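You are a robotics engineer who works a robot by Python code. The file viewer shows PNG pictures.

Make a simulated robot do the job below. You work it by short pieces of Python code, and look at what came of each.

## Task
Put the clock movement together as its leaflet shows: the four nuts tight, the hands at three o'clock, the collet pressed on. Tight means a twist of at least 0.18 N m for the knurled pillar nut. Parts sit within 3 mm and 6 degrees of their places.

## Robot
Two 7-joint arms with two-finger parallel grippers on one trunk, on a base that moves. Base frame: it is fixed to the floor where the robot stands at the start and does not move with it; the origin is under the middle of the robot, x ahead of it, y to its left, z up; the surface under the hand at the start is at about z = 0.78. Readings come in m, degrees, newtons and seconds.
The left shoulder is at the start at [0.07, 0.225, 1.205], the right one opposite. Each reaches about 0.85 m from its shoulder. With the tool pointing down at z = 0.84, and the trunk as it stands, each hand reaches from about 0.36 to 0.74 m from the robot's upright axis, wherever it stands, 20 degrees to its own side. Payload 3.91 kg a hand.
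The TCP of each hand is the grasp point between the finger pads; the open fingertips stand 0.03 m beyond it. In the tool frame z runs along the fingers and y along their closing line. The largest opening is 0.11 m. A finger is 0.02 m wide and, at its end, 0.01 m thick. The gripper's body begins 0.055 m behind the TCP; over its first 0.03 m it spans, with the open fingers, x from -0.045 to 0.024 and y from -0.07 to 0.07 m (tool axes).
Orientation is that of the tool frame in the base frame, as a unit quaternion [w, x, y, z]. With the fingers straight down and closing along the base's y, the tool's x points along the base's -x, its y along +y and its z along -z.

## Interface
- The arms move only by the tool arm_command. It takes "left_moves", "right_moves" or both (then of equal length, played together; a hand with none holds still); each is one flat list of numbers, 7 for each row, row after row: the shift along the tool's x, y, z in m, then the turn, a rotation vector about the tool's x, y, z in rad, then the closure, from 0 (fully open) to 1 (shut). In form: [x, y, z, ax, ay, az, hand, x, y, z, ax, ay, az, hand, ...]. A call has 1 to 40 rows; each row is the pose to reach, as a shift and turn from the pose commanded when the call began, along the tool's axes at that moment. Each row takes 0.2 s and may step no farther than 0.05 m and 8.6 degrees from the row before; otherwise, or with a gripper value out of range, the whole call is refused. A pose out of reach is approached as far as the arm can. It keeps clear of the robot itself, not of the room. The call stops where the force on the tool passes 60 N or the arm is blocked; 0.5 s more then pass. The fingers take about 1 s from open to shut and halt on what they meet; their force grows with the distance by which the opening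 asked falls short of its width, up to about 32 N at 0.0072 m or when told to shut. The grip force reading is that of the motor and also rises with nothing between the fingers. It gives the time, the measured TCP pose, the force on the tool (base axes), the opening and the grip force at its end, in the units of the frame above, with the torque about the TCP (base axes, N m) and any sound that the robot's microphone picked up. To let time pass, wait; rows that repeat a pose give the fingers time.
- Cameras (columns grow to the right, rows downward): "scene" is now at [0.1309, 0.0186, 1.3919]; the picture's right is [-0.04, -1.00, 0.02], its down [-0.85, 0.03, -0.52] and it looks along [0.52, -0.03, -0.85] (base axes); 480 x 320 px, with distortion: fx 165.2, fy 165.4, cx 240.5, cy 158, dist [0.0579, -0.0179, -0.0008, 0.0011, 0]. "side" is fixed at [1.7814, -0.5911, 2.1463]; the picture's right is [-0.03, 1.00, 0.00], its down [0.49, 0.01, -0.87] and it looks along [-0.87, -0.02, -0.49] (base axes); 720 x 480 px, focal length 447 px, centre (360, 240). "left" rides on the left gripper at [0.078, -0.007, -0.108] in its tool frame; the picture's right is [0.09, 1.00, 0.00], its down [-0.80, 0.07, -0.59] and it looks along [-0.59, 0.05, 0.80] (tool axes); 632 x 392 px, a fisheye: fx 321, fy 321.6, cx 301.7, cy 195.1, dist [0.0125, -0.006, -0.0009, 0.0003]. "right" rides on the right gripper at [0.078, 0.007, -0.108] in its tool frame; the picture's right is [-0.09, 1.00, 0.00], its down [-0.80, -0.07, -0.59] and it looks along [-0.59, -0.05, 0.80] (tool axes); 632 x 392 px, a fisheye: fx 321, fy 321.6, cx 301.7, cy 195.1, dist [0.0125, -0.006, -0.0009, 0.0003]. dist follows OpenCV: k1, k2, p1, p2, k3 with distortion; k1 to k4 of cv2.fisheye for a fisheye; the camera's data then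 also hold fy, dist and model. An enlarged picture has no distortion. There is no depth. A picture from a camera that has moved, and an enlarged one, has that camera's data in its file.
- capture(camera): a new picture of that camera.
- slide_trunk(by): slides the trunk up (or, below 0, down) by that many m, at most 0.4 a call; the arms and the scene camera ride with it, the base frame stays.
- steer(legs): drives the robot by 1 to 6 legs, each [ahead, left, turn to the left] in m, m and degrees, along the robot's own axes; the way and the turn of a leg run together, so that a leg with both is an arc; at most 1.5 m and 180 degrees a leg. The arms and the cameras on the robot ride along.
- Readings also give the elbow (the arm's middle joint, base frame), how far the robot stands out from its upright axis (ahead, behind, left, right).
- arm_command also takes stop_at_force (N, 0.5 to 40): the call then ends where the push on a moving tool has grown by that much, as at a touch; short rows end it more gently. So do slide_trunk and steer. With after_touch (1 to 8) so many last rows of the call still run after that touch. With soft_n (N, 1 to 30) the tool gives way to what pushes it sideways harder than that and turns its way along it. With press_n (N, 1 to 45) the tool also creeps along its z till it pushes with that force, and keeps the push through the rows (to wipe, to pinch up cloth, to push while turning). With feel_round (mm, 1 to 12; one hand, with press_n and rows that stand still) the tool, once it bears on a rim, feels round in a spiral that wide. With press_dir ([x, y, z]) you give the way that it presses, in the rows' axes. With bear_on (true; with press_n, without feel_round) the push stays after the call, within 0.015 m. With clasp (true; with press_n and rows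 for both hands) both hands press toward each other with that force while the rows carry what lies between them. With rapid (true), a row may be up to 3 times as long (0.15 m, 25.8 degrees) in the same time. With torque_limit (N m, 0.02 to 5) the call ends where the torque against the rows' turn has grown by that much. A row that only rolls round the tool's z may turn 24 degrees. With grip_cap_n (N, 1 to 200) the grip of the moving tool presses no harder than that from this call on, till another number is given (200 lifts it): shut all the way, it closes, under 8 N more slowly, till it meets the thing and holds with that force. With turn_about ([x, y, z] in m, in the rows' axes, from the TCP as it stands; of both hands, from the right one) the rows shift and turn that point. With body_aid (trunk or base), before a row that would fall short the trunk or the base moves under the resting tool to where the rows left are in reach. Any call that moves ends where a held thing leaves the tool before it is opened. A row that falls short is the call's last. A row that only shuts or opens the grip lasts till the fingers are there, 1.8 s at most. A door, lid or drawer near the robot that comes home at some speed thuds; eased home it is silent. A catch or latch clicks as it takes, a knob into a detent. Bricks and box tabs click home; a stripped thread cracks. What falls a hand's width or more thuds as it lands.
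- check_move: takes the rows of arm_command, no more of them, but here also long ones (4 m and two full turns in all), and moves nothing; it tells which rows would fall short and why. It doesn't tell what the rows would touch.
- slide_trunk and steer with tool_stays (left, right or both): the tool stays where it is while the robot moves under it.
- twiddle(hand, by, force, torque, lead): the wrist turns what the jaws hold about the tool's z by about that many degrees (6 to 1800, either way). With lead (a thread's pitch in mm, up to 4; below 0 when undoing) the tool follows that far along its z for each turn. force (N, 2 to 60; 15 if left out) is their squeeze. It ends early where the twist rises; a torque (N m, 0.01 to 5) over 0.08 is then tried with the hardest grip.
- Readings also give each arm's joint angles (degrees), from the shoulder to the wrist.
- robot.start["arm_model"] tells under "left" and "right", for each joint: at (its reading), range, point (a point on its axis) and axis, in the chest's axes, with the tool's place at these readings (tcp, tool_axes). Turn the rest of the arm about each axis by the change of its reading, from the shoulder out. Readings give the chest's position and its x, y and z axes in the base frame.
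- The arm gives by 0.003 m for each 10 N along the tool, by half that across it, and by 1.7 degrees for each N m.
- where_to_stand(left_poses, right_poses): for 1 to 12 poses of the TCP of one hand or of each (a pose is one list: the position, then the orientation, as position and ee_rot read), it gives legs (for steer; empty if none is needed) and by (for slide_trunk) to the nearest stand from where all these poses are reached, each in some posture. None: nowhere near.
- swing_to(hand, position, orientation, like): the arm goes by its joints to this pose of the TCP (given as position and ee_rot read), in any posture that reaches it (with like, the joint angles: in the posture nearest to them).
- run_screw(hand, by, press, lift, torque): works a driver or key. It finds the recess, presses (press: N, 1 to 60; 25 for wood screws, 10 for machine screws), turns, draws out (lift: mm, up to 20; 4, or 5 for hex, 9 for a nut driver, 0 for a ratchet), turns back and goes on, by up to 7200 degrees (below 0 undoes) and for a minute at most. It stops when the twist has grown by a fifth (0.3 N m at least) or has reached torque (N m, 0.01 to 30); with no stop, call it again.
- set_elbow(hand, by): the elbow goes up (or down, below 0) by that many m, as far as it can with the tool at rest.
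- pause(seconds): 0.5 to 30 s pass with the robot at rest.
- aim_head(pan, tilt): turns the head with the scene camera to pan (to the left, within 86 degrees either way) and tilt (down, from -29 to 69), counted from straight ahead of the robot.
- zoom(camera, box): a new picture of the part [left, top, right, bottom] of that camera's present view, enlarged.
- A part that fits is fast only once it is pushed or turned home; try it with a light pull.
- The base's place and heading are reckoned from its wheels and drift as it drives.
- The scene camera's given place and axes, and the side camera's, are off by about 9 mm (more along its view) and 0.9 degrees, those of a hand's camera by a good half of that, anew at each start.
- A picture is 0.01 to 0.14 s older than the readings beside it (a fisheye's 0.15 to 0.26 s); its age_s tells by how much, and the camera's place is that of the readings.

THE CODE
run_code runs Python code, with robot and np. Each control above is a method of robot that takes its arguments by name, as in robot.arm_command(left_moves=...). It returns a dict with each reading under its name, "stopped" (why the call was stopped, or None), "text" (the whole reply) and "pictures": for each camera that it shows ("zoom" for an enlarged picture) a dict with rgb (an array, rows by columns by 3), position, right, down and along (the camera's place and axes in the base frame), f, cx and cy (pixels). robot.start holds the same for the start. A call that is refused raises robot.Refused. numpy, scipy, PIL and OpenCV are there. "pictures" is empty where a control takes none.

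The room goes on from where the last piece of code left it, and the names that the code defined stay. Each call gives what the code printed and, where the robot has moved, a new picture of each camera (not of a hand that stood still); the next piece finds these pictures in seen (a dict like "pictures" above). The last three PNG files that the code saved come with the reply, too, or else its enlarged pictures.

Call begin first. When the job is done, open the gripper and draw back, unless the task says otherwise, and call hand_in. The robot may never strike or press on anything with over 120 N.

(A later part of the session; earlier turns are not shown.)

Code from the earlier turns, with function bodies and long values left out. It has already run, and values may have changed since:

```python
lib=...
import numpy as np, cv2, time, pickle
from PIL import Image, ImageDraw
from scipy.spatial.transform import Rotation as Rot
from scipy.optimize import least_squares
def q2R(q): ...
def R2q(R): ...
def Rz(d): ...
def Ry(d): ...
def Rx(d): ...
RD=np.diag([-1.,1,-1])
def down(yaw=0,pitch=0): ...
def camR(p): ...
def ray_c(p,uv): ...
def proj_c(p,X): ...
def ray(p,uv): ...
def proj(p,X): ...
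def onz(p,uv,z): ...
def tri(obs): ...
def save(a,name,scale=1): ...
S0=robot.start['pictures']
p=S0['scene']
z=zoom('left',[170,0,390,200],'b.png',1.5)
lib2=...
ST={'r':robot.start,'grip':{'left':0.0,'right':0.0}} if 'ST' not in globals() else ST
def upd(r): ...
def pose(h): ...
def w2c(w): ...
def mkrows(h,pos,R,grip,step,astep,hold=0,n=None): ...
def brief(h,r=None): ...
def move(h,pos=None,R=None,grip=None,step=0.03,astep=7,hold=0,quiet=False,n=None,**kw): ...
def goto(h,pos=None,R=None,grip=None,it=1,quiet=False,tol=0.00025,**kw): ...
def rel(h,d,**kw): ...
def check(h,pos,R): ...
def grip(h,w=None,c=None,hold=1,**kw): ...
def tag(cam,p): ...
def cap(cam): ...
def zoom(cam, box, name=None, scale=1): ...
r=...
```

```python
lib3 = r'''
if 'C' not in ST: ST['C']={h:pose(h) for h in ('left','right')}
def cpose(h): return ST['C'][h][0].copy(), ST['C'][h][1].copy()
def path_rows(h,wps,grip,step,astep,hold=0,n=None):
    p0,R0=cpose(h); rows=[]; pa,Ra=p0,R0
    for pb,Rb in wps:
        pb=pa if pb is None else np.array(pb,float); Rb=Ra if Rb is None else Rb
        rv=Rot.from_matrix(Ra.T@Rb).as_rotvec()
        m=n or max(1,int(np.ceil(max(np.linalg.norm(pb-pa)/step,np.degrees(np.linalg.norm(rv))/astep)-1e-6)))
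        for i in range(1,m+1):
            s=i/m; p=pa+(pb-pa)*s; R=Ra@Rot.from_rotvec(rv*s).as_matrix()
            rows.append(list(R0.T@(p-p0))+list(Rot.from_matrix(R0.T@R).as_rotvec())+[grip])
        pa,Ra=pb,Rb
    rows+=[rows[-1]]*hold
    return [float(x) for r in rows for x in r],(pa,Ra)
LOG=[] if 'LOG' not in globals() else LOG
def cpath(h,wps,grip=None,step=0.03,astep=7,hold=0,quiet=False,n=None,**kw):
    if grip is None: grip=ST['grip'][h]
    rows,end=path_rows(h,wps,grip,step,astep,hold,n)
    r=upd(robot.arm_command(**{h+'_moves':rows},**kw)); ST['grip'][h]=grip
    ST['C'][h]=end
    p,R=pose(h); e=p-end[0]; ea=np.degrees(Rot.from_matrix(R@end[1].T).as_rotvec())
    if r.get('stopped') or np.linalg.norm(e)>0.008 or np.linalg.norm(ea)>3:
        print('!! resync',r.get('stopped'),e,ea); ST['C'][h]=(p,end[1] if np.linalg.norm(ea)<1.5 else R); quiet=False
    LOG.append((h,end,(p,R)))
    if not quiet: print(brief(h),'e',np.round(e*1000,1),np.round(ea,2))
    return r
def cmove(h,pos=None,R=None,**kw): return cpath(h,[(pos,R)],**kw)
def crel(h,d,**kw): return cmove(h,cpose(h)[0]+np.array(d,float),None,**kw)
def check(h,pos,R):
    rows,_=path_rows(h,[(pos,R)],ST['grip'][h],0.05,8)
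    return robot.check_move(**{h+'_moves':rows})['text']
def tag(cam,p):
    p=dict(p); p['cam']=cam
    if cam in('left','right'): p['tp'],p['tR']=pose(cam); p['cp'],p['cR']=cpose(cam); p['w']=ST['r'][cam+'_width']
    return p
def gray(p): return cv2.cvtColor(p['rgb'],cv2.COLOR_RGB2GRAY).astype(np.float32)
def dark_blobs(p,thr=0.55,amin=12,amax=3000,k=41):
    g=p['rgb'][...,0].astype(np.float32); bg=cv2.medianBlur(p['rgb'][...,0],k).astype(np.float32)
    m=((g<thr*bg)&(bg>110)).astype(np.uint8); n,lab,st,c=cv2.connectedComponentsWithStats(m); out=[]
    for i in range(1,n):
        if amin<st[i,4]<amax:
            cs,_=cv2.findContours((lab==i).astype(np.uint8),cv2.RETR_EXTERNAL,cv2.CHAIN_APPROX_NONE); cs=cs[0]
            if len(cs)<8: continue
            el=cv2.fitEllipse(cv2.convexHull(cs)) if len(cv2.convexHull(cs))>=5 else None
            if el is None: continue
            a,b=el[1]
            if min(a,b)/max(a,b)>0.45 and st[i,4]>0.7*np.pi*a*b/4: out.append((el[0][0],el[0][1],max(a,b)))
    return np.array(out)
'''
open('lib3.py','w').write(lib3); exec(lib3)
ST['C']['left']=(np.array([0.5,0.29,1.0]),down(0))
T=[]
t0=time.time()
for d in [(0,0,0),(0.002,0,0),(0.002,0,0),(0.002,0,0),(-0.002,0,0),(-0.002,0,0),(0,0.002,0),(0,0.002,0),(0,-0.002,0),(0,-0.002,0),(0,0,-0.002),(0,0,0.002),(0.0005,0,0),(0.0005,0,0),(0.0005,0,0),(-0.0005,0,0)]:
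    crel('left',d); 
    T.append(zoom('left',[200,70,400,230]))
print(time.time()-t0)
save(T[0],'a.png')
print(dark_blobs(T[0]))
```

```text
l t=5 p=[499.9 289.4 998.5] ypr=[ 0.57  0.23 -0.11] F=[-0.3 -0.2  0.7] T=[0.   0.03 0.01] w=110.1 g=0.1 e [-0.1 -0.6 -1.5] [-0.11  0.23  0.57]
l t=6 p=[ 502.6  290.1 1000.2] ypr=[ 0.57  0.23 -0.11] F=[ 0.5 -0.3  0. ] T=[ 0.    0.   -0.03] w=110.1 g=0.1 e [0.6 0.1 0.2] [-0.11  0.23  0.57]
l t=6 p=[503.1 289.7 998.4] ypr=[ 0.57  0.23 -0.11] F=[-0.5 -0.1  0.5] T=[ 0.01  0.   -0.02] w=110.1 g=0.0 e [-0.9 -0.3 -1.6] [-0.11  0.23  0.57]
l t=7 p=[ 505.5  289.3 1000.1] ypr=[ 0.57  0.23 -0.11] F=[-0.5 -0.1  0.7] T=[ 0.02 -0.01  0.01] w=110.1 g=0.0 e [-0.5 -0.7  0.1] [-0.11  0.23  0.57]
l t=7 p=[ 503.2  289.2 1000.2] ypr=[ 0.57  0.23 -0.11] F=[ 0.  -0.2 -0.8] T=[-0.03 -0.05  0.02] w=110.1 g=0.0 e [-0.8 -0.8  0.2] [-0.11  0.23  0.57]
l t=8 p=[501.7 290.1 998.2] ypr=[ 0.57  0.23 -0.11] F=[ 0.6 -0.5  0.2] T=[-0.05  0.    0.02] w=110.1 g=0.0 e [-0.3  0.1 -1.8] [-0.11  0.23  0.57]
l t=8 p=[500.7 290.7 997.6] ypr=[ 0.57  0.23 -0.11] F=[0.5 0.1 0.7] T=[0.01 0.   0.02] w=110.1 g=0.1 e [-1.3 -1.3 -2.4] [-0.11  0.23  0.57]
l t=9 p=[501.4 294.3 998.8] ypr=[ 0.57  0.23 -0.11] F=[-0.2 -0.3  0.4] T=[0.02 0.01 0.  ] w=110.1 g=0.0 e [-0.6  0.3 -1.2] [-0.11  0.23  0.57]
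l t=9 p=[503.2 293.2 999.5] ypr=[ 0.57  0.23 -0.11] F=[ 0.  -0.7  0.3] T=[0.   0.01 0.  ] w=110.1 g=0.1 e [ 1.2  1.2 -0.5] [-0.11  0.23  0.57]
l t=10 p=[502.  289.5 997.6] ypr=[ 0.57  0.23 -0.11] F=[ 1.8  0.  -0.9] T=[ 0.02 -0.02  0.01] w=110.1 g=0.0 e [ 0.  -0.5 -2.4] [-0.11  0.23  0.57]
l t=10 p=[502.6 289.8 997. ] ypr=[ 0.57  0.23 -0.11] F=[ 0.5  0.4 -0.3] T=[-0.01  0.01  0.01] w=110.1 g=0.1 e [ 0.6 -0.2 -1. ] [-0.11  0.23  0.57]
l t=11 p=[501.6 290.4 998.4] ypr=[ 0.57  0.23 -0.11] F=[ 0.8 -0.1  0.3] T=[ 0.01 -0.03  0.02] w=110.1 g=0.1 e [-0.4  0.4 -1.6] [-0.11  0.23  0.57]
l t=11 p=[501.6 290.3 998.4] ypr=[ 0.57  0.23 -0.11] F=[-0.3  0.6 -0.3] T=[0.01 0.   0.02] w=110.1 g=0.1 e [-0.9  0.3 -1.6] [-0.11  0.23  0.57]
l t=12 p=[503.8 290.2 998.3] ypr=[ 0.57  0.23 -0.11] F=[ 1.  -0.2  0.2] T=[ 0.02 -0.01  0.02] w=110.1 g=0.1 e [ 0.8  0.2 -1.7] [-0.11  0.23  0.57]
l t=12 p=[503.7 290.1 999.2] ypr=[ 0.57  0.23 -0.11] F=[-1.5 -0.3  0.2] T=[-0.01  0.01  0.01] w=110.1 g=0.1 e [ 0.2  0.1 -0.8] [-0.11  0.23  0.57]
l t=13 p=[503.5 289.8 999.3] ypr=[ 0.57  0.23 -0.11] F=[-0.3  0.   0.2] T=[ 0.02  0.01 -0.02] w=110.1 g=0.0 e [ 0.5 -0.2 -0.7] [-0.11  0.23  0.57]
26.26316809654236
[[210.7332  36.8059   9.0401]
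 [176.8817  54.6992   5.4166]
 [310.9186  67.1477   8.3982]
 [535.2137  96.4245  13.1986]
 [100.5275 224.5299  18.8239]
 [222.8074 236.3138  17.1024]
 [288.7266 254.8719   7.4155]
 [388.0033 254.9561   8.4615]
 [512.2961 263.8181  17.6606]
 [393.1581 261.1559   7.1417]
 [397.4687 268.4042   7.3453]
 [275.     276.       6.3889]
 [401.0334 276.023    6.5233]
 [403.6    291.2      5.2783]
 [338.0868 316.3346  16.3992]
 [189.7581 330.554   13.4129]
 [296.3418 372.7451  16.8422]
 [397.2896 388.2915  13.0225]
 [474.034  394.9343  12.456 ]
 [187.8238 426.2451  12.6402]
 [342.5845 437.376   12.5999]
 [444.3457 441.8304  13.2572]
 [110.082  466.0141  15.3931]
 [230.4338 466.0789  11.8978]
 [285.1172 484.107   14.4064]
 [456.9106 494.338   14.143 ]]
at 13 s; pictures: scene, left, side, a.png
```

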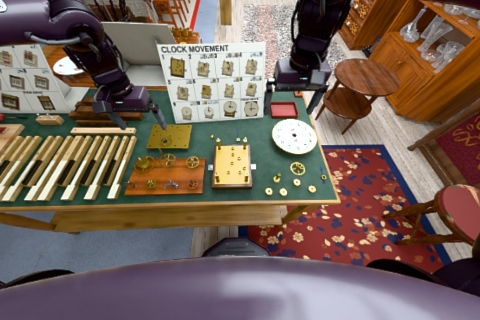

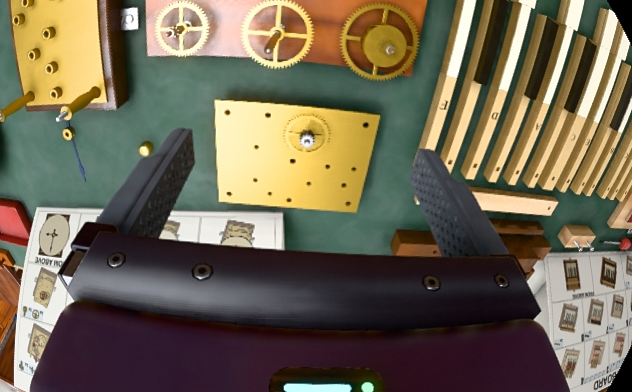

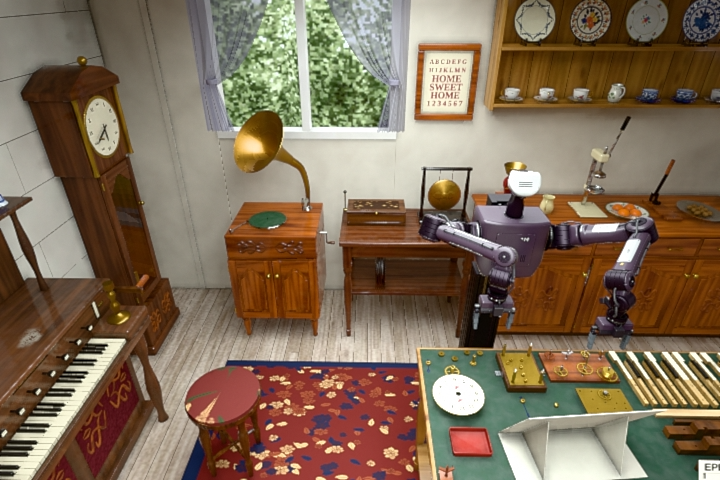

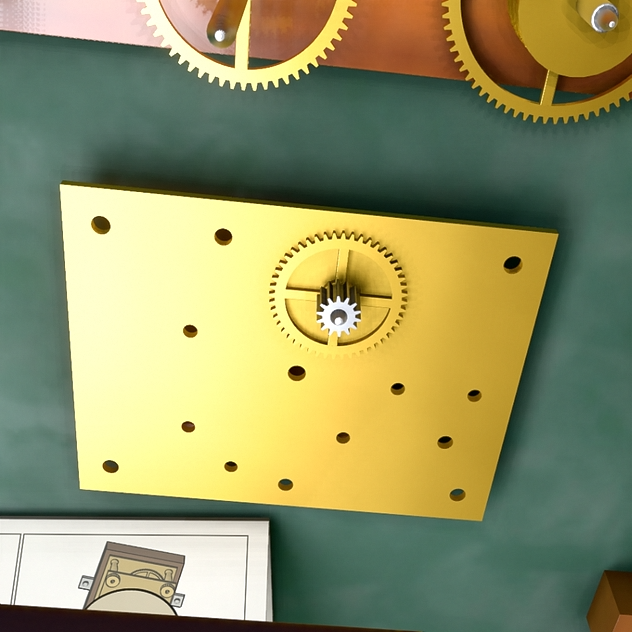

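```python
h0=np.array([[100.5,224.5],[222.8,236.3],[512.3,263.8],[189.8,330.6],[296.3,372.7],[397.3,388.3],[474,395],[187.8,426.2],[342.6,437.4],[444.3,441.8],[110,466],[230.4,466],[285,484],[457,494]],np.float32)
g0=cv2.cvtColor(T[0]['rgb'],cv2.COLOR_RGB2GRAY)
X0=onz(T[0],h0,0.783)
for t in T:
    g=cv2.cvtColor(t['rgb'],cv2.COLOR_RGB2GRAY)
    p1,st,er=cv2.calcOpticalFlowPyrLK(g0,g,h0[:,None],None,winSize=(31,31),maxLevel=3)
    # translation only
    f=lambda x:(proj(T[0],X0-x)-p1[:,0]).ravel()
    s=least_squares(f,np.zeros(3),x_scale=1e-3)
    print('cmd',np.round((t['cp']-T[0]['cp'])*1e3,2),'seen',np.round(s.x*1e3,2),'read',np.round((t['tp']-T[0]['tp'])*1e3,2),'rms',round(np.std(s.fun),2), 'cam',np.round((t['position']-t['tp'])*1e3,1))
print(X0)
```

```text
cmd [0. 0. 0.] seen [-0.03 -0.    0.04] read [0. 0. 0.] rms 0.01 cam [-76.2  -6.9 109.6]
cmd [2. 0. 0.] seen [2.08 0.82 0.27] read [2.7 0.7 1.7] rms 0.04 cam [-76.6  -7.1 108.4]
cmd [4. 0. 0.] seen [3.95 0.9  0.93] read [ 3.2  0.3 -0.1] rms 0.04 cam [-76.4  -5.8 110.5]
cmd [6. 0. 0.] seen [4.84 0.15 0.18] read [ 5.6 -0.1  1.6] rms 0.04 cam [-75.9  -5.8 108.7]
cmd [4. 0. 0.] seen [4.63 0.63 1.07] read [ 3.3 -0.2  1.7] rms 0.03 cam [-76.2  -7.9 109. ]
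cmd [2. 0. 0.] seen [ 4.1  -0.09  0.64] read [ 1.8  0.7 -0.3] rms 0.05 cam [-76.8  -6.5 109.5]
cmd [2. 2. 0.] seen [ 2.64  1.07 -0.02] read [ 0.8  1.3 -0.9] rms 0.05 cam [-74.6  -5.9 109.3]
cmd [2. 4. 0.] seen [2.62 3.1  0.21] read [1.5 4.9 0.3] rms 0.03 cam [-75.6  -7.7 109.9]
cmd [2. 2. 0.] seen [3.44 3.61 0.56] read [3.3 3.8 1. ] rms 0.05 cam [-77.6  -9.1 108.4]
cmd [2. 0. 0.] seen [2.91 1.25 1.  ] read [ 2.1  0.1 -0.9] rms 0.04 cam [-75.8  -6.8 110.3]
cmd [ 2.  0. -2.] seen [ 2.84  1.14 -0.35] read [ 2.7  0.4 -1.5] rms 0.04 cam [-77.8  -7.3 108.5]
cmd [2. 0. 0.] seen [ 2.78  1.42 -0.89] read [ 1.7  1.  -0.1] rms 0.03 cam [-76.5  -7.5 107.7]
cmd [2.5 0.  0. ] seen [ 2.58  0.86 -0.04] read [ 1.7  0.9 -0.1] rms 0.05 cam [-76.4  -7.6 107.7]
cmd [3. 0. 0.] seen [ 2.64  0.84 -0.09] read [ 3.9  0.8 -0.2] rms 0.03 cam [-77.4  -7.3 109.4]
cmd [3.5 0.  0. ] seen [4.44 1.22 0.23] read [3.8 0.7 0.7] rms 0.05 cam [-76.7  -7.3 109.2]
cmd [3. 0. 0.] seen [4.46 0.63 0.3 ] read [3.6 0.4 0.8] rms 0.04 cam [-76.8  -7.2 109.3]
[[0.5629 0.2146 0.783 ]
 [0.5632 0.2592 0.783 ]
 [0.5637 0.3676 0.783 ]
 [0.6035 0.2476 0.783 ]
 [0.6187 0.2908 0.783 ]
 [0.6221 0.3326 0.783 ]
 [0.6223 0.3645 0.783 ]
 [0.6492 0.2473 0.783 ]
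 [0.6486 0.3129 0.783 ]
 [0.6467 0.3564 0.783 ]
 [0.6734 0.2139 0.783 ]
 [0.6684 0.266  0.783 ]
 [0.676  0.2904 0.783 ]
 [0.6742 0.3669 0.783 ]]
at 13 s; pictures: none, as the robot has not moved
```

```python
def chk(h,pos,R):
    p0,R0=cpose(h); d=R0.T@(np.array(pos)-p0); rv=Rot.from_matrix(R0.T@R).as_rotvec()
    return robot.check_move(**{h+'_moves':[float(x) for x in list(d)+list(rv)+[0]]})['text']
for pos in [(0.38,0.38,0.86),(0.38,0.18,0.86),(0.42,0.0,0.88),(0.53,0.03,0.88),(0.62,0.29,0.81)]:
    for yaw in (-90,-45,0,45,90):
        print('L',pos,yaw,chk('left',pos,down(yaw))[:150])
for pos in [(0.35,-0.11,0.81),(0.39,0.08,0.88),(0.6,0.12,0.81)]:
    for yaw in (-90,0,90):
        print('R',pos,yaw,chk('right',pos,down(yaw))[:150])
```

```text
L (0.38, 0.38, 0.86) -90 every row is in reach
L (0.38, 0.38, 0.86) -45 every row is in reach
L (0.38, 0.38, 0.86) 0 every row is in reach
L (0.38, 0.38, 0.86) 45 every row is in reach
L (0.38, 0.38, 0.86) 90 left hand would fall short: row 1 (row 1: joint 5, 7 at its end (1 is at the shoulder); short by 0.106 m and 47.0 degrees; another posture of the arm 
L (0.38, 0.18, 0.86) -90 every row is in reach
L (0.38, 0.18, 0.86) -45 every row is in reach
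L (0.38, 0.18, 0.86) 0 every row is in reach
L (0.38, 0.18, 0.86) 45 left hand would fall short: row 1 (row 1: joint 5, 7 at its end (1 is at the shoulder); short by 0.096 m and 20.0 degrees; another posture of the arm 
L (0.38, 0.18, 0.86) 90 left hand would fall short: row 1 (row 1: joint 5, 7 at its end (1 is at the shoulder); short by 0.143 m and 59.0 degrees; another posture of the arm 
L (0.42, 0.0, 0.88) -90 every row is in reach
L (0.42, 0.0, 0.88) -45 every row is in reach
L (0.42, 0.0, 0.88) 0 every row is in reach
L (0.42, 0.0, 0.88) 45 left hand would fall short: row 1 (row 1: joint 5, 7 at its end (1 is at the shoulder); short by 0.184 m and 25.0 degrees; another posture of the arm 
L (0.42, 0.0, 0.88) 90 left hand would fall short: row 1 (row 1: joint 5, 7 at its end (1 is at the shoulder); short by 0.231 m and 64.0 degrees; another posture of the arm 
L (0.53, 0.03, 0.88) -90 every row is in reach
L (0.53, 0.03, 0.88) -45 every row is in reach
L (0.53, 0.03, 0.88) 0 every row is in reach
L (0.53, 0.03, 0.88) 45 left hand would fall short: row 1 (row 1: joint 5, 7 at its end (1 is at the shoulder); short by 0.12 m and 19.0 degrees; another posture of the arm r
L (0.53, 0.03, 0.88) 90 left hand would fall short: row 1 (row 1: joint 5, 7 at its end (1 is at the shoulder); short by 0.191 m and 60.0 degrees; another posture of the arm 
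L (0.62, 0.29, 0.81) -90 every row is in reach
L (0.62, 0.29, 0.81) -45 every row is in reach
L (0.62, 0.29, 0.81) 0 every row is in reach
L (0.62, 0.29, 0.81) 45 every row is in reach
L (0.62, 0.29, 0.81) 90 left hand would fall short: row 1 (row 1: joint 5, 7 at its end (1 is at the shoulder); short by 0.079 m and 33.0 degrees; another posture of the arm 
R (0.35, -0.11, 0.81) -90 right hand would fall short: row 1 (row 1: joint 5, 7 at its end (1 is at the shoulder); short by 0.253 m and 75.0 degrees; another posture of the arm
R (0.35, -0.11, 0.81) 0 every row is in reach
R (0.35, -0.11, 0.81) 90 every row is in reach
R (0.39, 0.08, 0.88) -90 right hand would fall short: row 1 (row 1: joint 5, 7 at its end (1 is at the shoulder); short by 0.265 m and 77.0 degrees; another posture of the arm
R (0.39, 0.08, 0.88) 0 right hand would fall short: row 1 (row 1: joint 5, 7 at its end (1 is at the shoulder); short by 0.124 m and 0.0 degrees; another posture of the arm 
R (0.39, 0.08, 0.88) 90 every row is in reach
R (0.6, 0.12, 0.81) -90 right hand would fall short: row 1 (row 1: joint 5, 7 at its end (1 is at the shoulder); short by 0.307 m and 71.0 degrees; no clear posture reaches t
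R (0.6, 0.12, 0.81) 0 right hand would fall short: row 1 (row 1: joint 2, 3, 7 at its end (1 is at the shoulder); short by 0.063 m and 0.0 degrees; no clear posture reaches
R (0.6, 0.12, 0.81) 90 right hand would fall short: row 1 (row 1: joint 2, 3 at its end (1 is at the shoulder); short by 0.063 m and 14.0 degrees; no clear posture reaches t
at 13 s; pictures: scene, side
```

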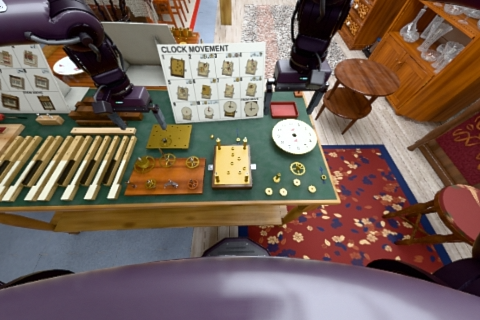

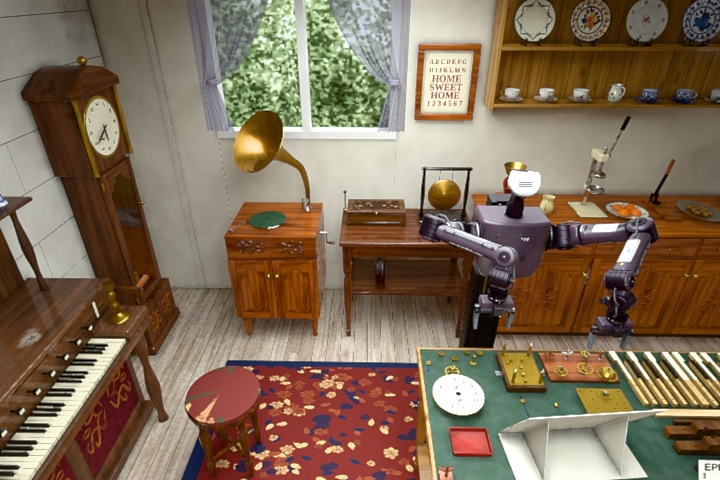

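```python
lib4=r'''
CAMT={'left':np.array([0.078,-0.007,-0.108]),'right':np.array([0.078,0.007,-0.108])}
def lookpose(h,target,dist,R,ang=20):
    a=np.radians(ang); d=R@np.array([-np.sin(a),0,np.cos(a)])
    return np.array(target)-dist*d-R@CAMT[h]
def chk(h,pos,R):
    p0,R0=cpose(h); d=R0.T@(np.array(pos)-p0); rv=Rot.from_matrix(R0.T@R).as_rotvec()
    return robot.check_move(**{h+'_moves':[float(x) for x in list(d)+list(rv)+[ST['grip'][h]]]})['text']
def safe(h,pos,R=None,**kw):
    R=cpose(h)[1] if R is None else R
    t=chk(h,pos,R)
    if 'every row' not in t: print('NOT MOVED',np.round(pos,3),t[:260]); return None
    return cmove(h,pos,R,**kw)
TILES=[[20,0,220,200],[200,0,400,200],[380,0,580,200],[200,110,400,270]]
def view(h,tiles=TILES):
    upd(robot.pause(seconds=0.5))
    v=dict(full=cap(h),tiles=[zoom(h,b) for b in tiles],cam=h); 
    for k in('tp','tR','cp','cR','w'): v[k]=v['full'][k]
    return v
def sheet(ims,name,cols=3,w=420):
    ims=[(i['rgb'] if isinstance(i,dict) else i) for i in ims]
    ims=[cv2.resize(i,(w,int(i.shape[0]*w/i.shape[1])),interpolation=cv2.INTER_AREA if w<i.shape[1] else cv2.INTER_CUBIC) for i in ims]
    hh=max(i.shape[0] for i in ims); rows=(len(ims)+cols-1)//cols
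    out=np.zeros((rows*hh,cols*w,3),np.uint8)
    for k,i in enumerate(ims): out[(k//cols)*hh:(k//cols)*hh+i.shape[0],(k%cols)*w:(k%cols+1)*w]=i
    save(out,name)
'''
open('lib4.py','w').write(lib4); exec(lib4)
safe('right',[0.42,-0.36,1.08],down(20))
VL=[]
stand=(0.47,0.03,0.81); board=(0.42,0.28,0.82); plate=(0.62,0.29,0.78); mid=(0.47,0.16,0.81)
t0=time.time()
for tg,dist,yaw,pit in [(plate,0.33,0,0),(plate,0.30,-40,0),(plate,0.30,-90,0),(board,0.30,-90,0),(board,0.30,-90,15),(board,0.30,-45,10),(board,0.30,-10,15),(mid,0.34,-20,10),(mid,0.34,-90,0),(stand,0.28,-90,-10),(stand,0.28,-90,12),(stand,0.28,-130,0),(stand,0.28,-50,0),(stand,0.28,-15,10)]:
    R=down(yaw,pit); pos=lookpose('left',tg,dist,R)
    if safe('left',pos,R) is not None: VL.append(view('left'))
print(time.time()-t0)
sheet([v['full'] for v in VL],'a.png',4,316)
```

```text
NOT MOVED [ 0.42 -0.36  1.08] right hand would fall short: row 1 (row 1: joint 3, 5 at its end (1 is at the shoulder); short by 0.007 m and 1.0 degrees; another posture of the arm reaches the last pose; with body_aid the robot looks for a place from which the rows are in reach)
l t=14 p=[584.4 296.4 981.8] ypr=[ 0.57  0.23 -0.11] F=[ 0.1  0.6 -0.4] T=[ 0.04  0.   -0.03] w=110.1 g=0.0 e [-0.7 -0.6 -0.3] [-0.11  0.23  0.57]
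l t=16 p=[606.1 310.7 952.4] ypr=[-39.52   0.15   0.07] F=[ 0.5  0.7 -1.1] T=[ 0.02 -0.03  0.01] w=110.1 g=0.1 e [ 0.4 -0.5 -1.5] [0.15 0.07 0.48]
l t=19 p=[627.5 314.2 951.9] ypr=[-90.08  -0.16   0.  ] F=[ 0.2 -1.1 -0.4] T=[-0.01  0.   -0.03] w=110.1 g=0.0 e [ 0.5 -0.4 -2. ] [-0.16 -0.   -0.08]
l t=22 p=[426.6 304.5 990.7] ypr=[-89.84  -0.16  -0.  ] F=[ 0.8 -0.3  0.2] T=[-0.02 -0.01 -0.01] w=110.1 g=0.2 e [-0.4 -0.1 -3.2] [-0.16 -0.    0.16]
l t=24 p=[426.7 256.7 992. ] ypr=[-89.84  15.03  -0.06] F=[-0.3  0.8 -0.2] T=[ 0.01  0.   -0.03] w=110.1 g=0.1 e [-0.3 -2.1 -2.4] [0.03 0.06 0.17]
l t=26 p=[428.8 280.1 994.2] ypr=[-44.49  10.25  -0.1 ] F=[0.1 0.2 0. ] T=[-0.05  0.01  0.  ] w=110.1 g=0.0 e [-0.4 -0.6 -1.3] [0.1  0.25 0.53]
l t=29 p=[441.3 283.  993.3] ypr=[-9.25 15.11  0.05] F=[ 0.1 -0.2  0.2] T=[ 0.   -0.04 -0.02] w=110.1 g=0.2 e [-0.8 -0.2 -1.1] [0.06 0.1  0.74]
l t=31 p=[ 471.8  165.6 1025.2] ypr=[-19.54  10.38   0.08] F=[ 0.3 -0.3  0.5] T=[0.02 0.   0.01] w=110.1 g=0.1 e [ 0.3 -1.3  0.3] [0.2  0.33 0.44]
l t=34 p=[ 475.8  198.3 1020. ] ypr=[-89.68  -0.08   0.08] F=[ 0.3 -0.9  0.5] T=[ 0.01  0.01 -0.03] w=110.1 g=0.2 e [-1.2  0.  -1.5] [-0.08 -0.08  0.32]
l t=36 p=[478.9  75.6 956.8] ypr=[-89.48  -9.9   -0.37] F=[ 0.5  0.  -0.5] T=[ 0.02  0.01 -0.02] w=110.1 g=0.1 e [ 1.9  1.2 -2.9] [0.1  0.37 0.46]
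l t=38 p=[477.6  13.  962.8] ypr=[-89.84  12.18   0.02] F=[0.  0.6 0.1] T=[ 0.01 -0.04  0.01] w=110.1 g=0.2 e [ 0.6 -2.1 -2.6] [ 0.18 -0.02  0.16]
l t=40 p=[488.5  38.3 964.2] ypr=[-129.69    0.05   -0.1 ] F=[ 0.1 -0.4 -0.4] T=[0.02 0.03 0.  ] w=110.1 g=0.0 e [ 1.7 -0.8 -0.9] [0.1  0.05 0.31]
l t=44 p=[465.8  47.5 964.4] ypr=[-49.8    0.26   0.01] F=[ 0.4  0.  -0.3] T=[0.04 0.02 0.02] w=110.1 g=0.0 e [ 1.9 -0.6 -0.7] [0.2  0.16 0.2 ]
l t=46 p=[481.8  33.4 964.4] ypr=[-14.78  10.05  -0.15] F=[-0.2 -0.4  0.4] T=[-0.02 -0.02  0.01] w=110.1 g=0.0 e [ 0.9 -0.9 -1.4] [-0.13  0.08  0.25]
128.6551742553711
at 46 s; pictures: scene, left, side, a.png
```

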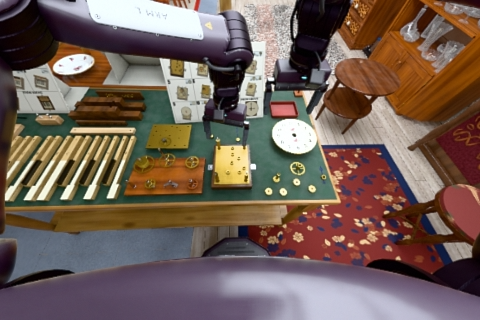

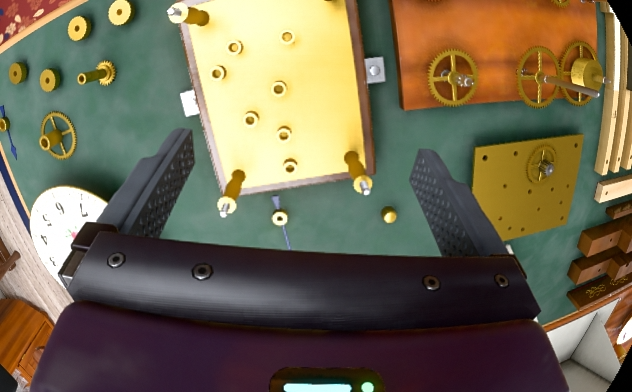

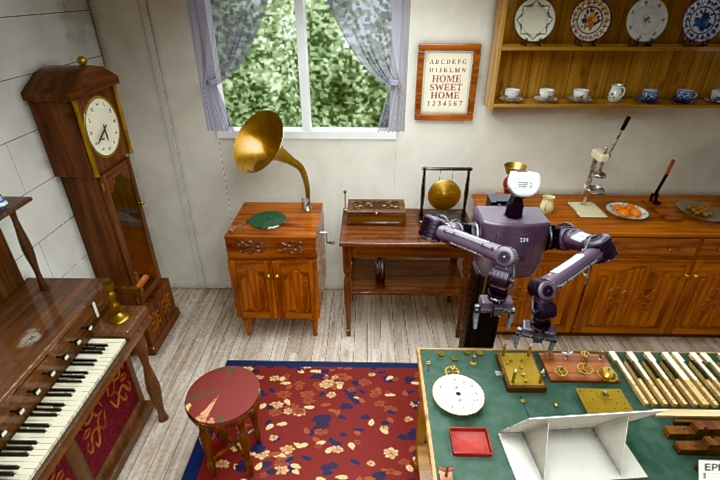

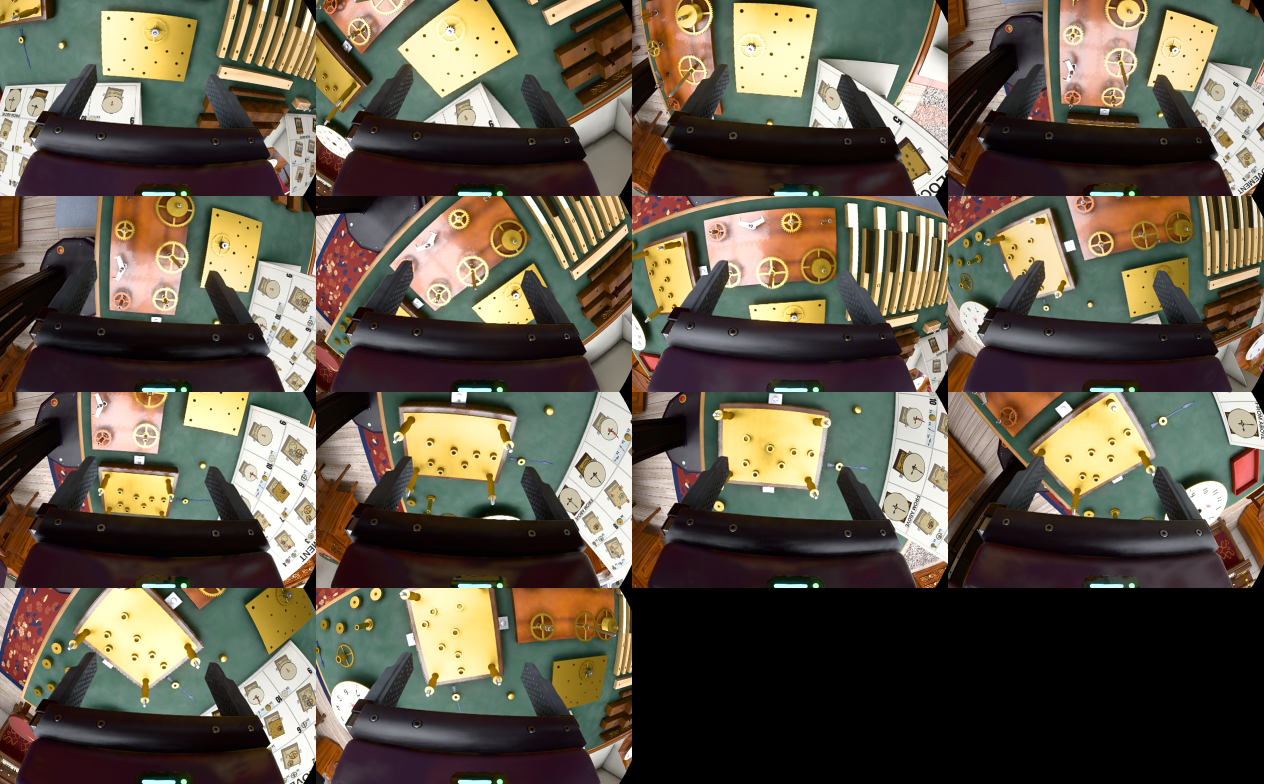

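```python
lib5=r'''
import scipy.sparse as sp
FISH={k:{a:robot.start['pictures'][k][a] for a in ('f','fy','cx','cy','dist')} for k in('left','right')}
def gmask(cam):
    m=np.full((392,632),255,np.uint8)
    if cam=='left': poly=[(0,392),(30,310),(55,265),(75,218),(100,215),(135,160),(175,122),(198,125),(198,175),(165,236),(300,240),(440,243),(408,185),(410,143),(440,145),(470,180),(515,250),(530,255),(560,330),(632,392)]
    else: poly=[(0,392),(45,330),(65,260),(110,215),(135,180),(172,144),(198,155),(198,195),(170,252),(300,248),(445,230),(408,170),(408,125),(440,126),(470,160),(510,222),(532,228),(550,300),(632,392)]
    cv2.fillPoly(m,[np.array(poly,np.int32)],0); return m
GM={k:gmask(k) for k in FISH}
def free(cam,dc):
    uv=proj_c(FISH[cam],dc); u=np.round(uv).astype(int); ok=(u[:,0]>=2)&(u[:,0]<630)&(u[:,1]>=2)&(u[:,1]<390)
    o=np.zeros(len(u),bool); o[ok]=GM[cam][u[ok,1],u[ok,0]]>0; return o
def nomHE(cam):
    p=robot.start['pictures'][cam]; R=q2R(np.array(robot.start[cam+'_ee_rot'])); M=R.T@camR(p); u,_,vt=np.linalg.svd(M); return CAMT[cam].copy(),u@vt
if 'HE' not in globals(): HE={k:nomHE(k) for k in FISH}
def toolprior(v,wc=0.5):
    Rm=v['cR']@Rot.from_rotvec((1-wc)*Rot.from_matrix(v['cR'].T@v['tR']).as_rotvec()).as_matrix()
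    return wc*v['cp']+(1-wc)*v['tp'],Rm
def camprior(v):
    p,R=toolprior(v); t,M=HE[v['cam']]; return p+R@t,R@M
sift=cv2.SIFT_create(nfeatures=1500,contrastThreshold=0.02)
def feats(v):
    D=[];Y=[]
    for t in v['tiles']:
        k,d=sift.detectAndCompute(cv2.cvtColor(t['rgb'],cv2.COLOR_RGB2GRAY),None)
        if d is None: continue
        uv=np.array([a.pt for a in k]); sz=np.array([a.size for a in k]); r=ray_c(t,uv); ok=free(v['cam'],r)&(sz<14)
        d=np.sqrt(d/(d.sum(1,keepdims=True)+1e-6)); D.append(d[ok]);Y.append(r[ok])
    v['D']=np.vstack(D).astype(np.float32); v['Y']=np.vstack(Y)
def match(a,b,Pa,Pb,gate=0.012):
    S=a['D']@b['D'].T; da=a['Y']@Pa[1].T; db=b['Y']@Pb[1].T; t=Pb[0]-Pa[0]
    n=np.cross(da,t); n/=np.linalg.norm(n,axis=1,keepdims=True); E=np.abs(n@db.T)
    # heights: both rays meet z=0.81 near each other
    Xa=Pa[0]+da*((0.81-Pa[0][2])/np.minimum(da[:,2],-0.05))[:,None]; Xb=Pb[0]+db*((0.81-Pb[0][2])/np.minimum(db[:,2],-0.05))[:,None]
    dd=np.linalg.norm(Xa[:,None,:2]-Xb[None,:,:2],axis=2)
    S=np.where((E<gate*3)&(dd<0.12),S,0); j=S.argmax(1); s1=S.max(1); i=np.arange(len(j))
    same=(b['Y'][j]@b['Y'].T)>np.cos(0.004); s2=np.where(same,0,S).max(1)
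    ok=(np.sqrt(np.maximum(2-2*s1,0))<0.72*np.sqrt(2-2*s2))&(s1>0.9)&(S.argmax(0)[j]==i)
    return i[ok],j[ok]
'''
open('lib5.py','w').write(lib5); exec(lib5)
def hecal(V,cam,gate=0.012):
    for v in V:
        if 'D' not in v: feats(v)
    P=[camprior(v) for v in V]; M=[]
    for a in range(len(V)):
        for b in range(a+1,len(V)):
            if np.linalg.norm(P[a][0]-P[b][0])>0.3: continue
            i,j=match(V[a],V[b],P[a],P[b],gate)
            if len(i)>15: M.append((a,b,V[a]['Y'][i],V[b]['Y'][j]))
    print([(a,b,len(x)) for a,b,x,_ in M])
    TP=[toolprior(v) for v in V]; t0,M0=HE[cam]
    def unpack(x):
        t=t0+x[:3]*1e-3; Mm=M0@Rot.from_rotvec(x[3:6]*1e-3).as_matrix(); out=[]
        for k,(p,R) in enumerate(TP):
            d=x[6+6*k:12+6*k]*1e-3; R2=Rot.from_rotvec(d[3:]).as_matrix()@R; out.append((p+d[:3]+R2@t,R2@Mm))
        return t,Mm,out
    def res(x,sig):
        t,Mm,Q=unpack(x); r=[]
        for a,b,ya,yb in M:
            da=ya@Q[a][1].T; db=yb@Q[b][1].T; tt=Q[b][0]-Q[a][0]; tt/=np.linalg.norm(tt)
            na=np.cross(da,tt); nb=np.cross(db,tt); e=(na*db).sum(1)/np.sqrt((na**2).sum(1)+(nb**2).sum(1))/sig
            r.append(np.sign(e)*np.sqrt(np.log1p(e*e)))
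        pr=x[6:].reshape(-1,6)/np.array([1,1,1,2.5,2.5,2.5])
        return np.concatenate(r+[pr.ravel(),x[:6]/20])
    x=np.zeros(6+6*len(V))
    for sig in (0.01,0.003,0.001,0.0006):
        s=least_squares(res,x,args=(sig,),max_nfev=25); x=s.x
    t,Mm,Q=unpack(x); cov=np.linalg.inv(s.jac.T@s.jac)
    print('he',t*1e3,np.degrees(x[3:6]*1e-3),'sd',np.sqrt(np.diag(cov))[:6],'med',np.median(np.abs(s.fun)))
    print(np.round(x[6:].reshape(-1,6),1))
    for v,q in zip(V,Q): v['P']=q
    return t,Mm
t0=time.time(); HE['left']=hecal(VL,'left'); print(time.time()-t0)
```

```text
[(0, 1, 103), (0, 2, 78), (0, 3, 38), (0, 4, 59), (0, 5, 45), (0, 6, 35), (0, 7, 60), (0, 8, 48), (0, 12, 29), (1, 2, 95), (1, 3, 58), (1, 4, 49), (1, 5, 36), (1, 6, 18), (1, 7, 18), (1, 8, 41), (1, 12, 23), (2, 3, 41), (2, 4, 54), (2, 5, 16), (2, 8, 21), (3, 4, 224), (3, 5, 146), (3, 6, 85), (3, 7, 40), (3, 8, 133), (3, 12, 23), (4, 5, 174), (4, 6, 162), (4, 7, 45), (4, 8, 157), (4, 12, 26), (4, 13, 18), (5, 6, 272), (5, 7, 149), (5, 8, 66), (5, 9, 25), (5, 12, 27), (5, 13, 21), (6, 7, 209), (6, 8, 53), (6, 12, 41), (6, 13, 18), (7, 8, 44), (7, 9, 37), (7, 12, 145), (7, 13, 168), (8, 9, 162), (8, 10, 41), (8, 11, 29), (8, 12, 89), (8, 13, 24), (9, 10, 276), (9, 11, 63), (9, 12, 109), (9, 13, 35), (10, 11, 66), (10, 12, 74), (10, 13, 54), (11, 12, 49), (11, 13, 41), (12, 13, 104)]
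he [  76.3944   -9.0785 -108.1685] [-0.1318  0.1786 -0.2096] sd [0.4975 0.4797 2.3025 1.0831 1.4022 1.8539] med 0.6760438941002248
[[ 0.6 -0.2 -0.4  1.  -0.4  0.7]
 [ 0.1  0.2  0.7  1.3  0.5  0.6]
 [-0.9 -1.  -0.1  0.2 -0.8 -1. ]
 [-1.5  0.3 -1.5 -2.5  0.6 -1. ]
 [ 0.7  0.7  0.2 -0.4  0.7 -0.5]
 [ 0.7 -0.5  0.5  1.6 -0.6  0.3]
 [-0.   0.2  0.6 -0.8 -0.8  1.8]
 [-0.4  0.7  1.  -0.9  0.8 -0.1]
 [ 0.3 -0.1  0.2 -1.5 -1.2  0.8]
 [ 0.1  1.2 -0.8  0.6  0.1  2.9]
 [-0.   0.1  0.1  1.8 -1.3 -2.2]
 [ 0.3 -1.  -0.4  0.8  1.   0.1]
 [-0.1 -0.6 -0.6 -0.1  1.6 -0.9]
 [ 0.1  0.1  0.4 -1.7  0.1 -1. ]]
88.36304831504822
at 46 s; pictures: none, as the robot has not moved
```

```python
lib6=r'''
def setP(t,P):
    t=dict(t); t['position']=P[0]; t['right'],t['down'],t['along']=P[1].T; return t
def vP(v): return v['P'] if 'P' in v else camprior(v)
def sample(v,X,P=None,usefull=True,interp=cv2.INTER_LINEAR,mask=False):
    """colours of world points X (h,w,3) in view v, from its sharpest tile"""
    P=P or vP(v); sh=X.shape[:2]; Xc=(X.reshape(-1,3)-P[0])@P[1]; out=np.zeros(sh+(3,),np.float32); got=np.zeros(sh,bool)
    ts=sorted(v['tiles'],key=lambda t:-t['f'])+([v['full']] if usefull and v.get('full') else [])
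    for t in ts:
        uv=proj_c(t,Xc).astype(np.float32).reshape(sh+(2,)); H,W=t['rgb'].shape[:2]
        if t.get('dist') is None: uv=uv+np.float32(PIXOFF)
        ok=(uv[...,0]>=1)&(uv[...,0]<W-2)&(uv[...,1]>=1)&(uv[...,1]<H-2)&(Xc[:,2].reshape(sh)>0)&~got
        if ok.any():
            if 'f32' not in t: im=t['rgb'].astype(np.float32)
            s=cv2.remap(im,uv[...,0],uv[...,1],interp); out[ok]=s[ok]; got|=ok
    if mask and v['cam'] in GM: got&=free(v['cam'],Xc).reshape(sh)
    return out,got
PIXOFF=0.0
def ortho(v,z,x0,x1,y0,y1,res=0.00025,grid=0.01,P=None):
    xs=np.arange(x1,x0,-res); ys=np.arange(y1,y0,-res); X=np.stack(np.broadcast_arrays(xs[:,None],ys[None,:],z),-1)
    im=np.clip(sample(v,X,P)[0],0,255).astype(np.uint8)
    if grid:
        for x in np.arange(np.ceil(x0/grid)*grid,x1,grid):
            r=int(round((x1-x)/res)); cv2.line(im,(0,r),(8,r),(255,0,255),1); cv2.putText(im,f'{x*1000:.0f}',(9,r+4),0,0.38,(255,0,255),1)
            for y in np.arange(np.ceil(y0/grid)*grid,y1,grid): cv2.circle(im,(int(round((y1-y)/res)),r),1,(255,0,255),-1)
        for y in np.arange(np.ceil(y0/grid)*grid,y1,grid):
            c=int(round((y1-y)/res)); cv2.putText(im,f'{y*1000:.0f}',(c-10,12),0,0.38,(255,0,255),1)
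    return im
'''
open('lib6.py','w').write(lib6); exec(lib6)
sheet([ortho(VL[k],0.815,0.37,0.58,-0.05,0.12,0.0003) for k in (10,13)],'a.png',2,567)
save(VL[10]['tiles'][1],'b.png'); save(VL[13]['tiles'][1],'c.png')
print([t['f'] for t in VL[0]['tiles']])
```

```text
[522.2, 857.3, 532.6, 959.1]
at 46 s; pictures: a.png, b.png, c.png
```

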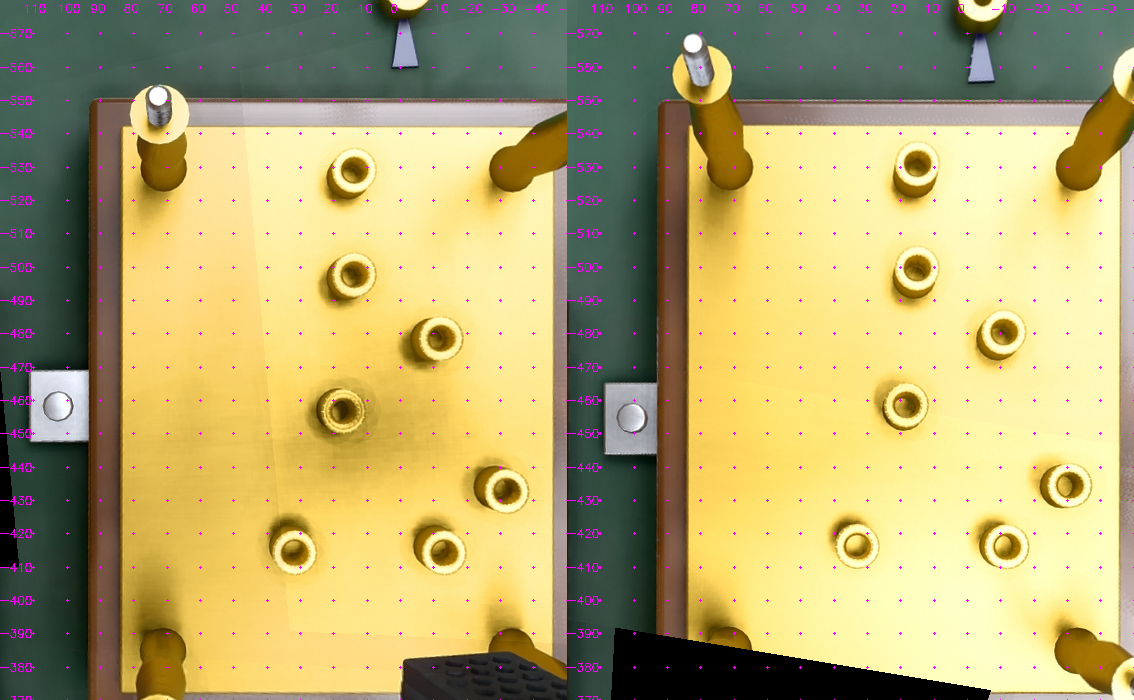

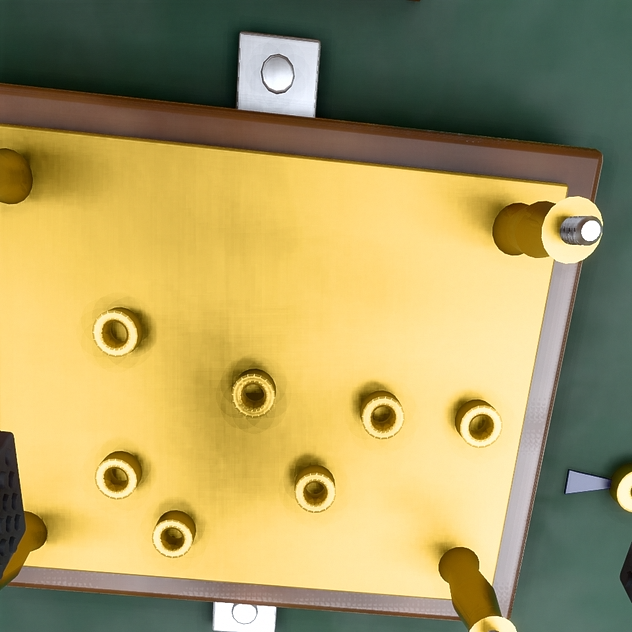

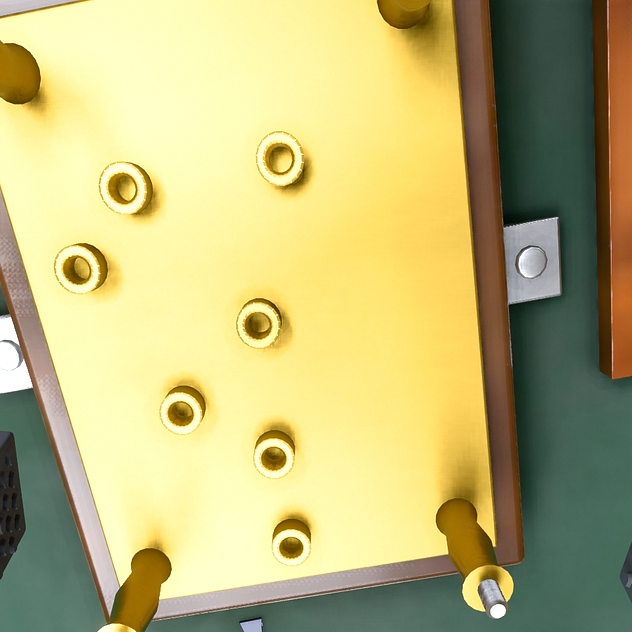

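```python
a=zoom('left',[190,20,400,230]); b=zoom('left',[240,70,330,160]); f=cap('left')
print(a['f'],b['f'])
H,W=632,632
uu,vv=np.meshgrid(np.arange(W),np.arange(H)); 
for off in (0,-0.5):
    d=ray_c(b,np.c_[uu.ravel()-off,vv.ravel()-off])
    for src in (a,f):
        uv=(proj_c(src,d)+off).astype(np.float32).reshape(H,W,2)
        w=cv2.remap(gray(src),uv[...,0],uv[...,1],cv2.INTER_CUBIC)
        wm=np.eye(2,3,dtype=np.float32); cc,wm=cv2.findTransformECC(cv2.GaussianBlur(gray(b),(0,0),2),w,wm,cv2.MOTION_TRANSLATION)
        print(off,src['f'],wm[:,2],cc)
sheet([ortho(VL[k],0.80,0.34,0.52,0.13,0.44,0.0005) for k in (4,6)],'a.png',2,620)
sheet([VL[4]['tiles'][1],VL[6]['tiles'][1]],'b.png',2,632)
```

```text
836.5 2074.2
0 836.5 [-0.5684 -0.294 ] 0.9771115998632838
0 321.0 [-4.7449 -2.4308] 0.8873530625210425
-0.5 836.5 [0.171  0.4384] 0.9698616502248922
-0.5 321.0 [-1.8536  0.5601] 0.9070641747790616
at 46 s; pictures: a.png, b.png
```

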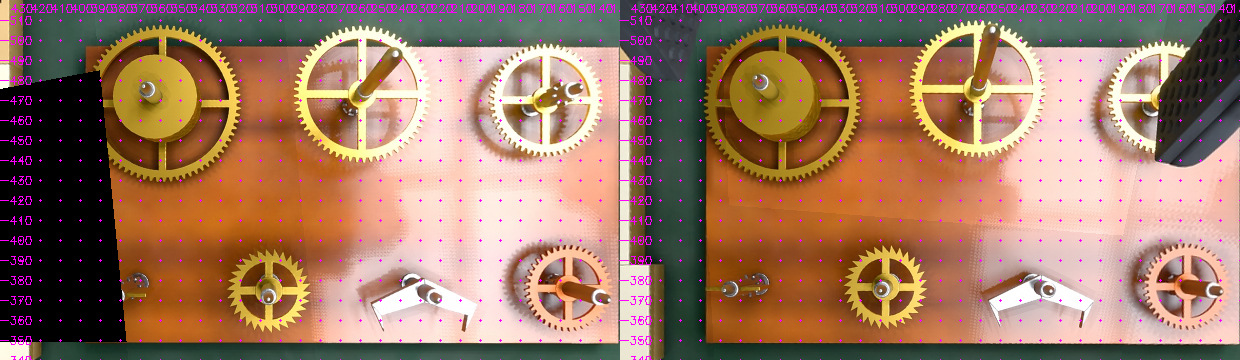

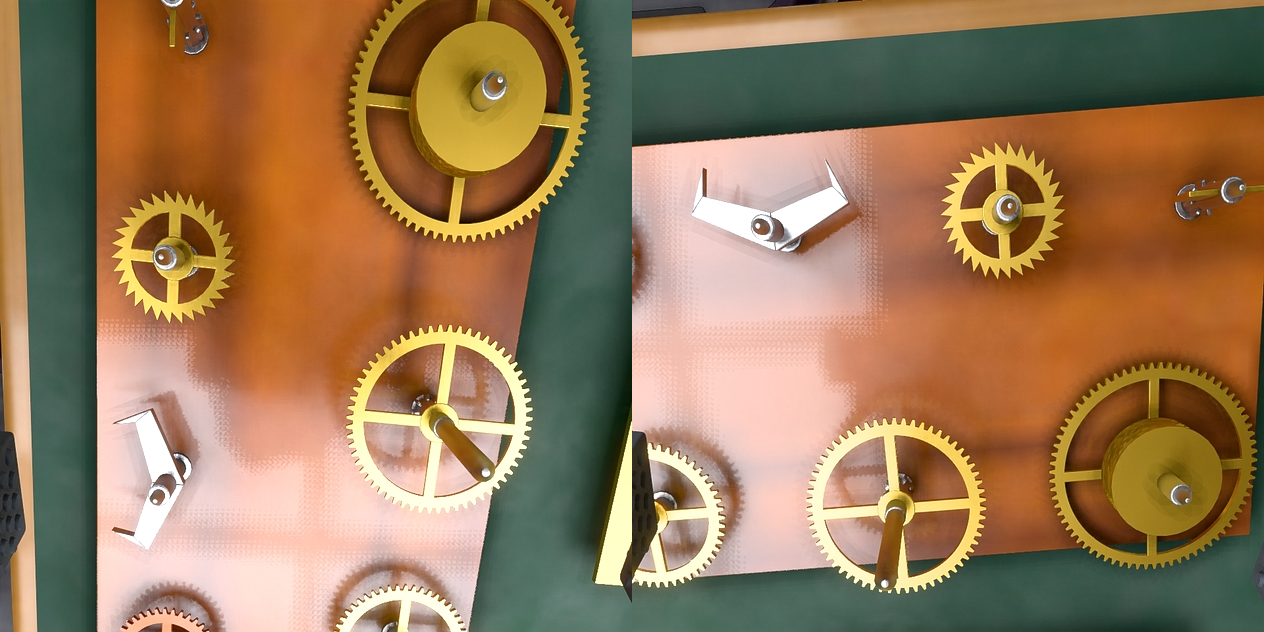

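```python
PIXOFF=-0.5
def zbox(h,X,half,P=None):
    if P is None:
        v=dict(cam=h); v['tp'],v['tR']=pose(h); v['cp'],v['cR']=cpose(h); P=camprior(v)
    Xc=(np.array(X)-P[0])@P[1]; uv=proj_c(FISH[h],Xc)[0]; s=max(321*half/np.linalg.norm(Xc),30)
    s=min(s,195); u=np.clip(uv[0],s,632-s); w=np.clip(uv[1],s,392-s)
    return [u-s,w-s,u+s,w+s]
ARB0=dict(barrel=(0.468,0.360),center=(0.466,0.264),third=(0.466,0.176),fly=(0.378,0.372),escape=(0.378,0.304),anchor=(0.378,0.234),copper=(0.378,0.166))
cmove('left',[0.47,0.25,1.02],down(-50,0))
VS=[]
for yaw,pit,dist in [(-55,-42,0.33),(-115,-42,0.33)]:
    R=down(yaw,pit); pos=lookpose('left',(0.42,0.27,0.82),dist,R); print(pos)
    if safe('left',pos,R) is not None:
        v=view('left',TILES+[zbox('left',(x,y,0.83),0.045) for x,y in ARB0.values()]); VS.append(v)
sheet([t['rgb'][::-1,::-1] for t in VS[0]['tiles'][4:]],'a.png',4,400)
```

```text
l t=48 p=[ 469.5  251.4 1019.5] ypr=[-49.54  -0.1    0.05] F=[-0.1 -0.1 -0.5] T=[ 0.   -0.02  0.02] w=110.1 g=0.1 e [-0.5  1.4 -0.5] [-0.05 -0.1   0.46]
[0.3333 0.406  0.9469]
l t=50 p=[333.1 405.4 945. ] ypr=[-54.43 -42.2    0.23] F=[-0.5  0.5  1.1] T=[-0.02  0.02  0.04] w=110.1 g=0.0 e [-0.2 -0.6 -1.9] [-0.07 -0.25  0.73]
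[0.4944 0.4131 0.9469]
l t=56 p=[494.1 411.2 945.5] ypr=[-114.8   -42.07   -0.35] F=[-0.9  0.1 -0.1] T=[-0.02  0.01  0.  ] w=110.1 g=0.1 e [-0.3 -1.9 -1.4] [ 0.04  0.27 -0.04]
at 56 s; pictures: scene, left, side, a.png
```

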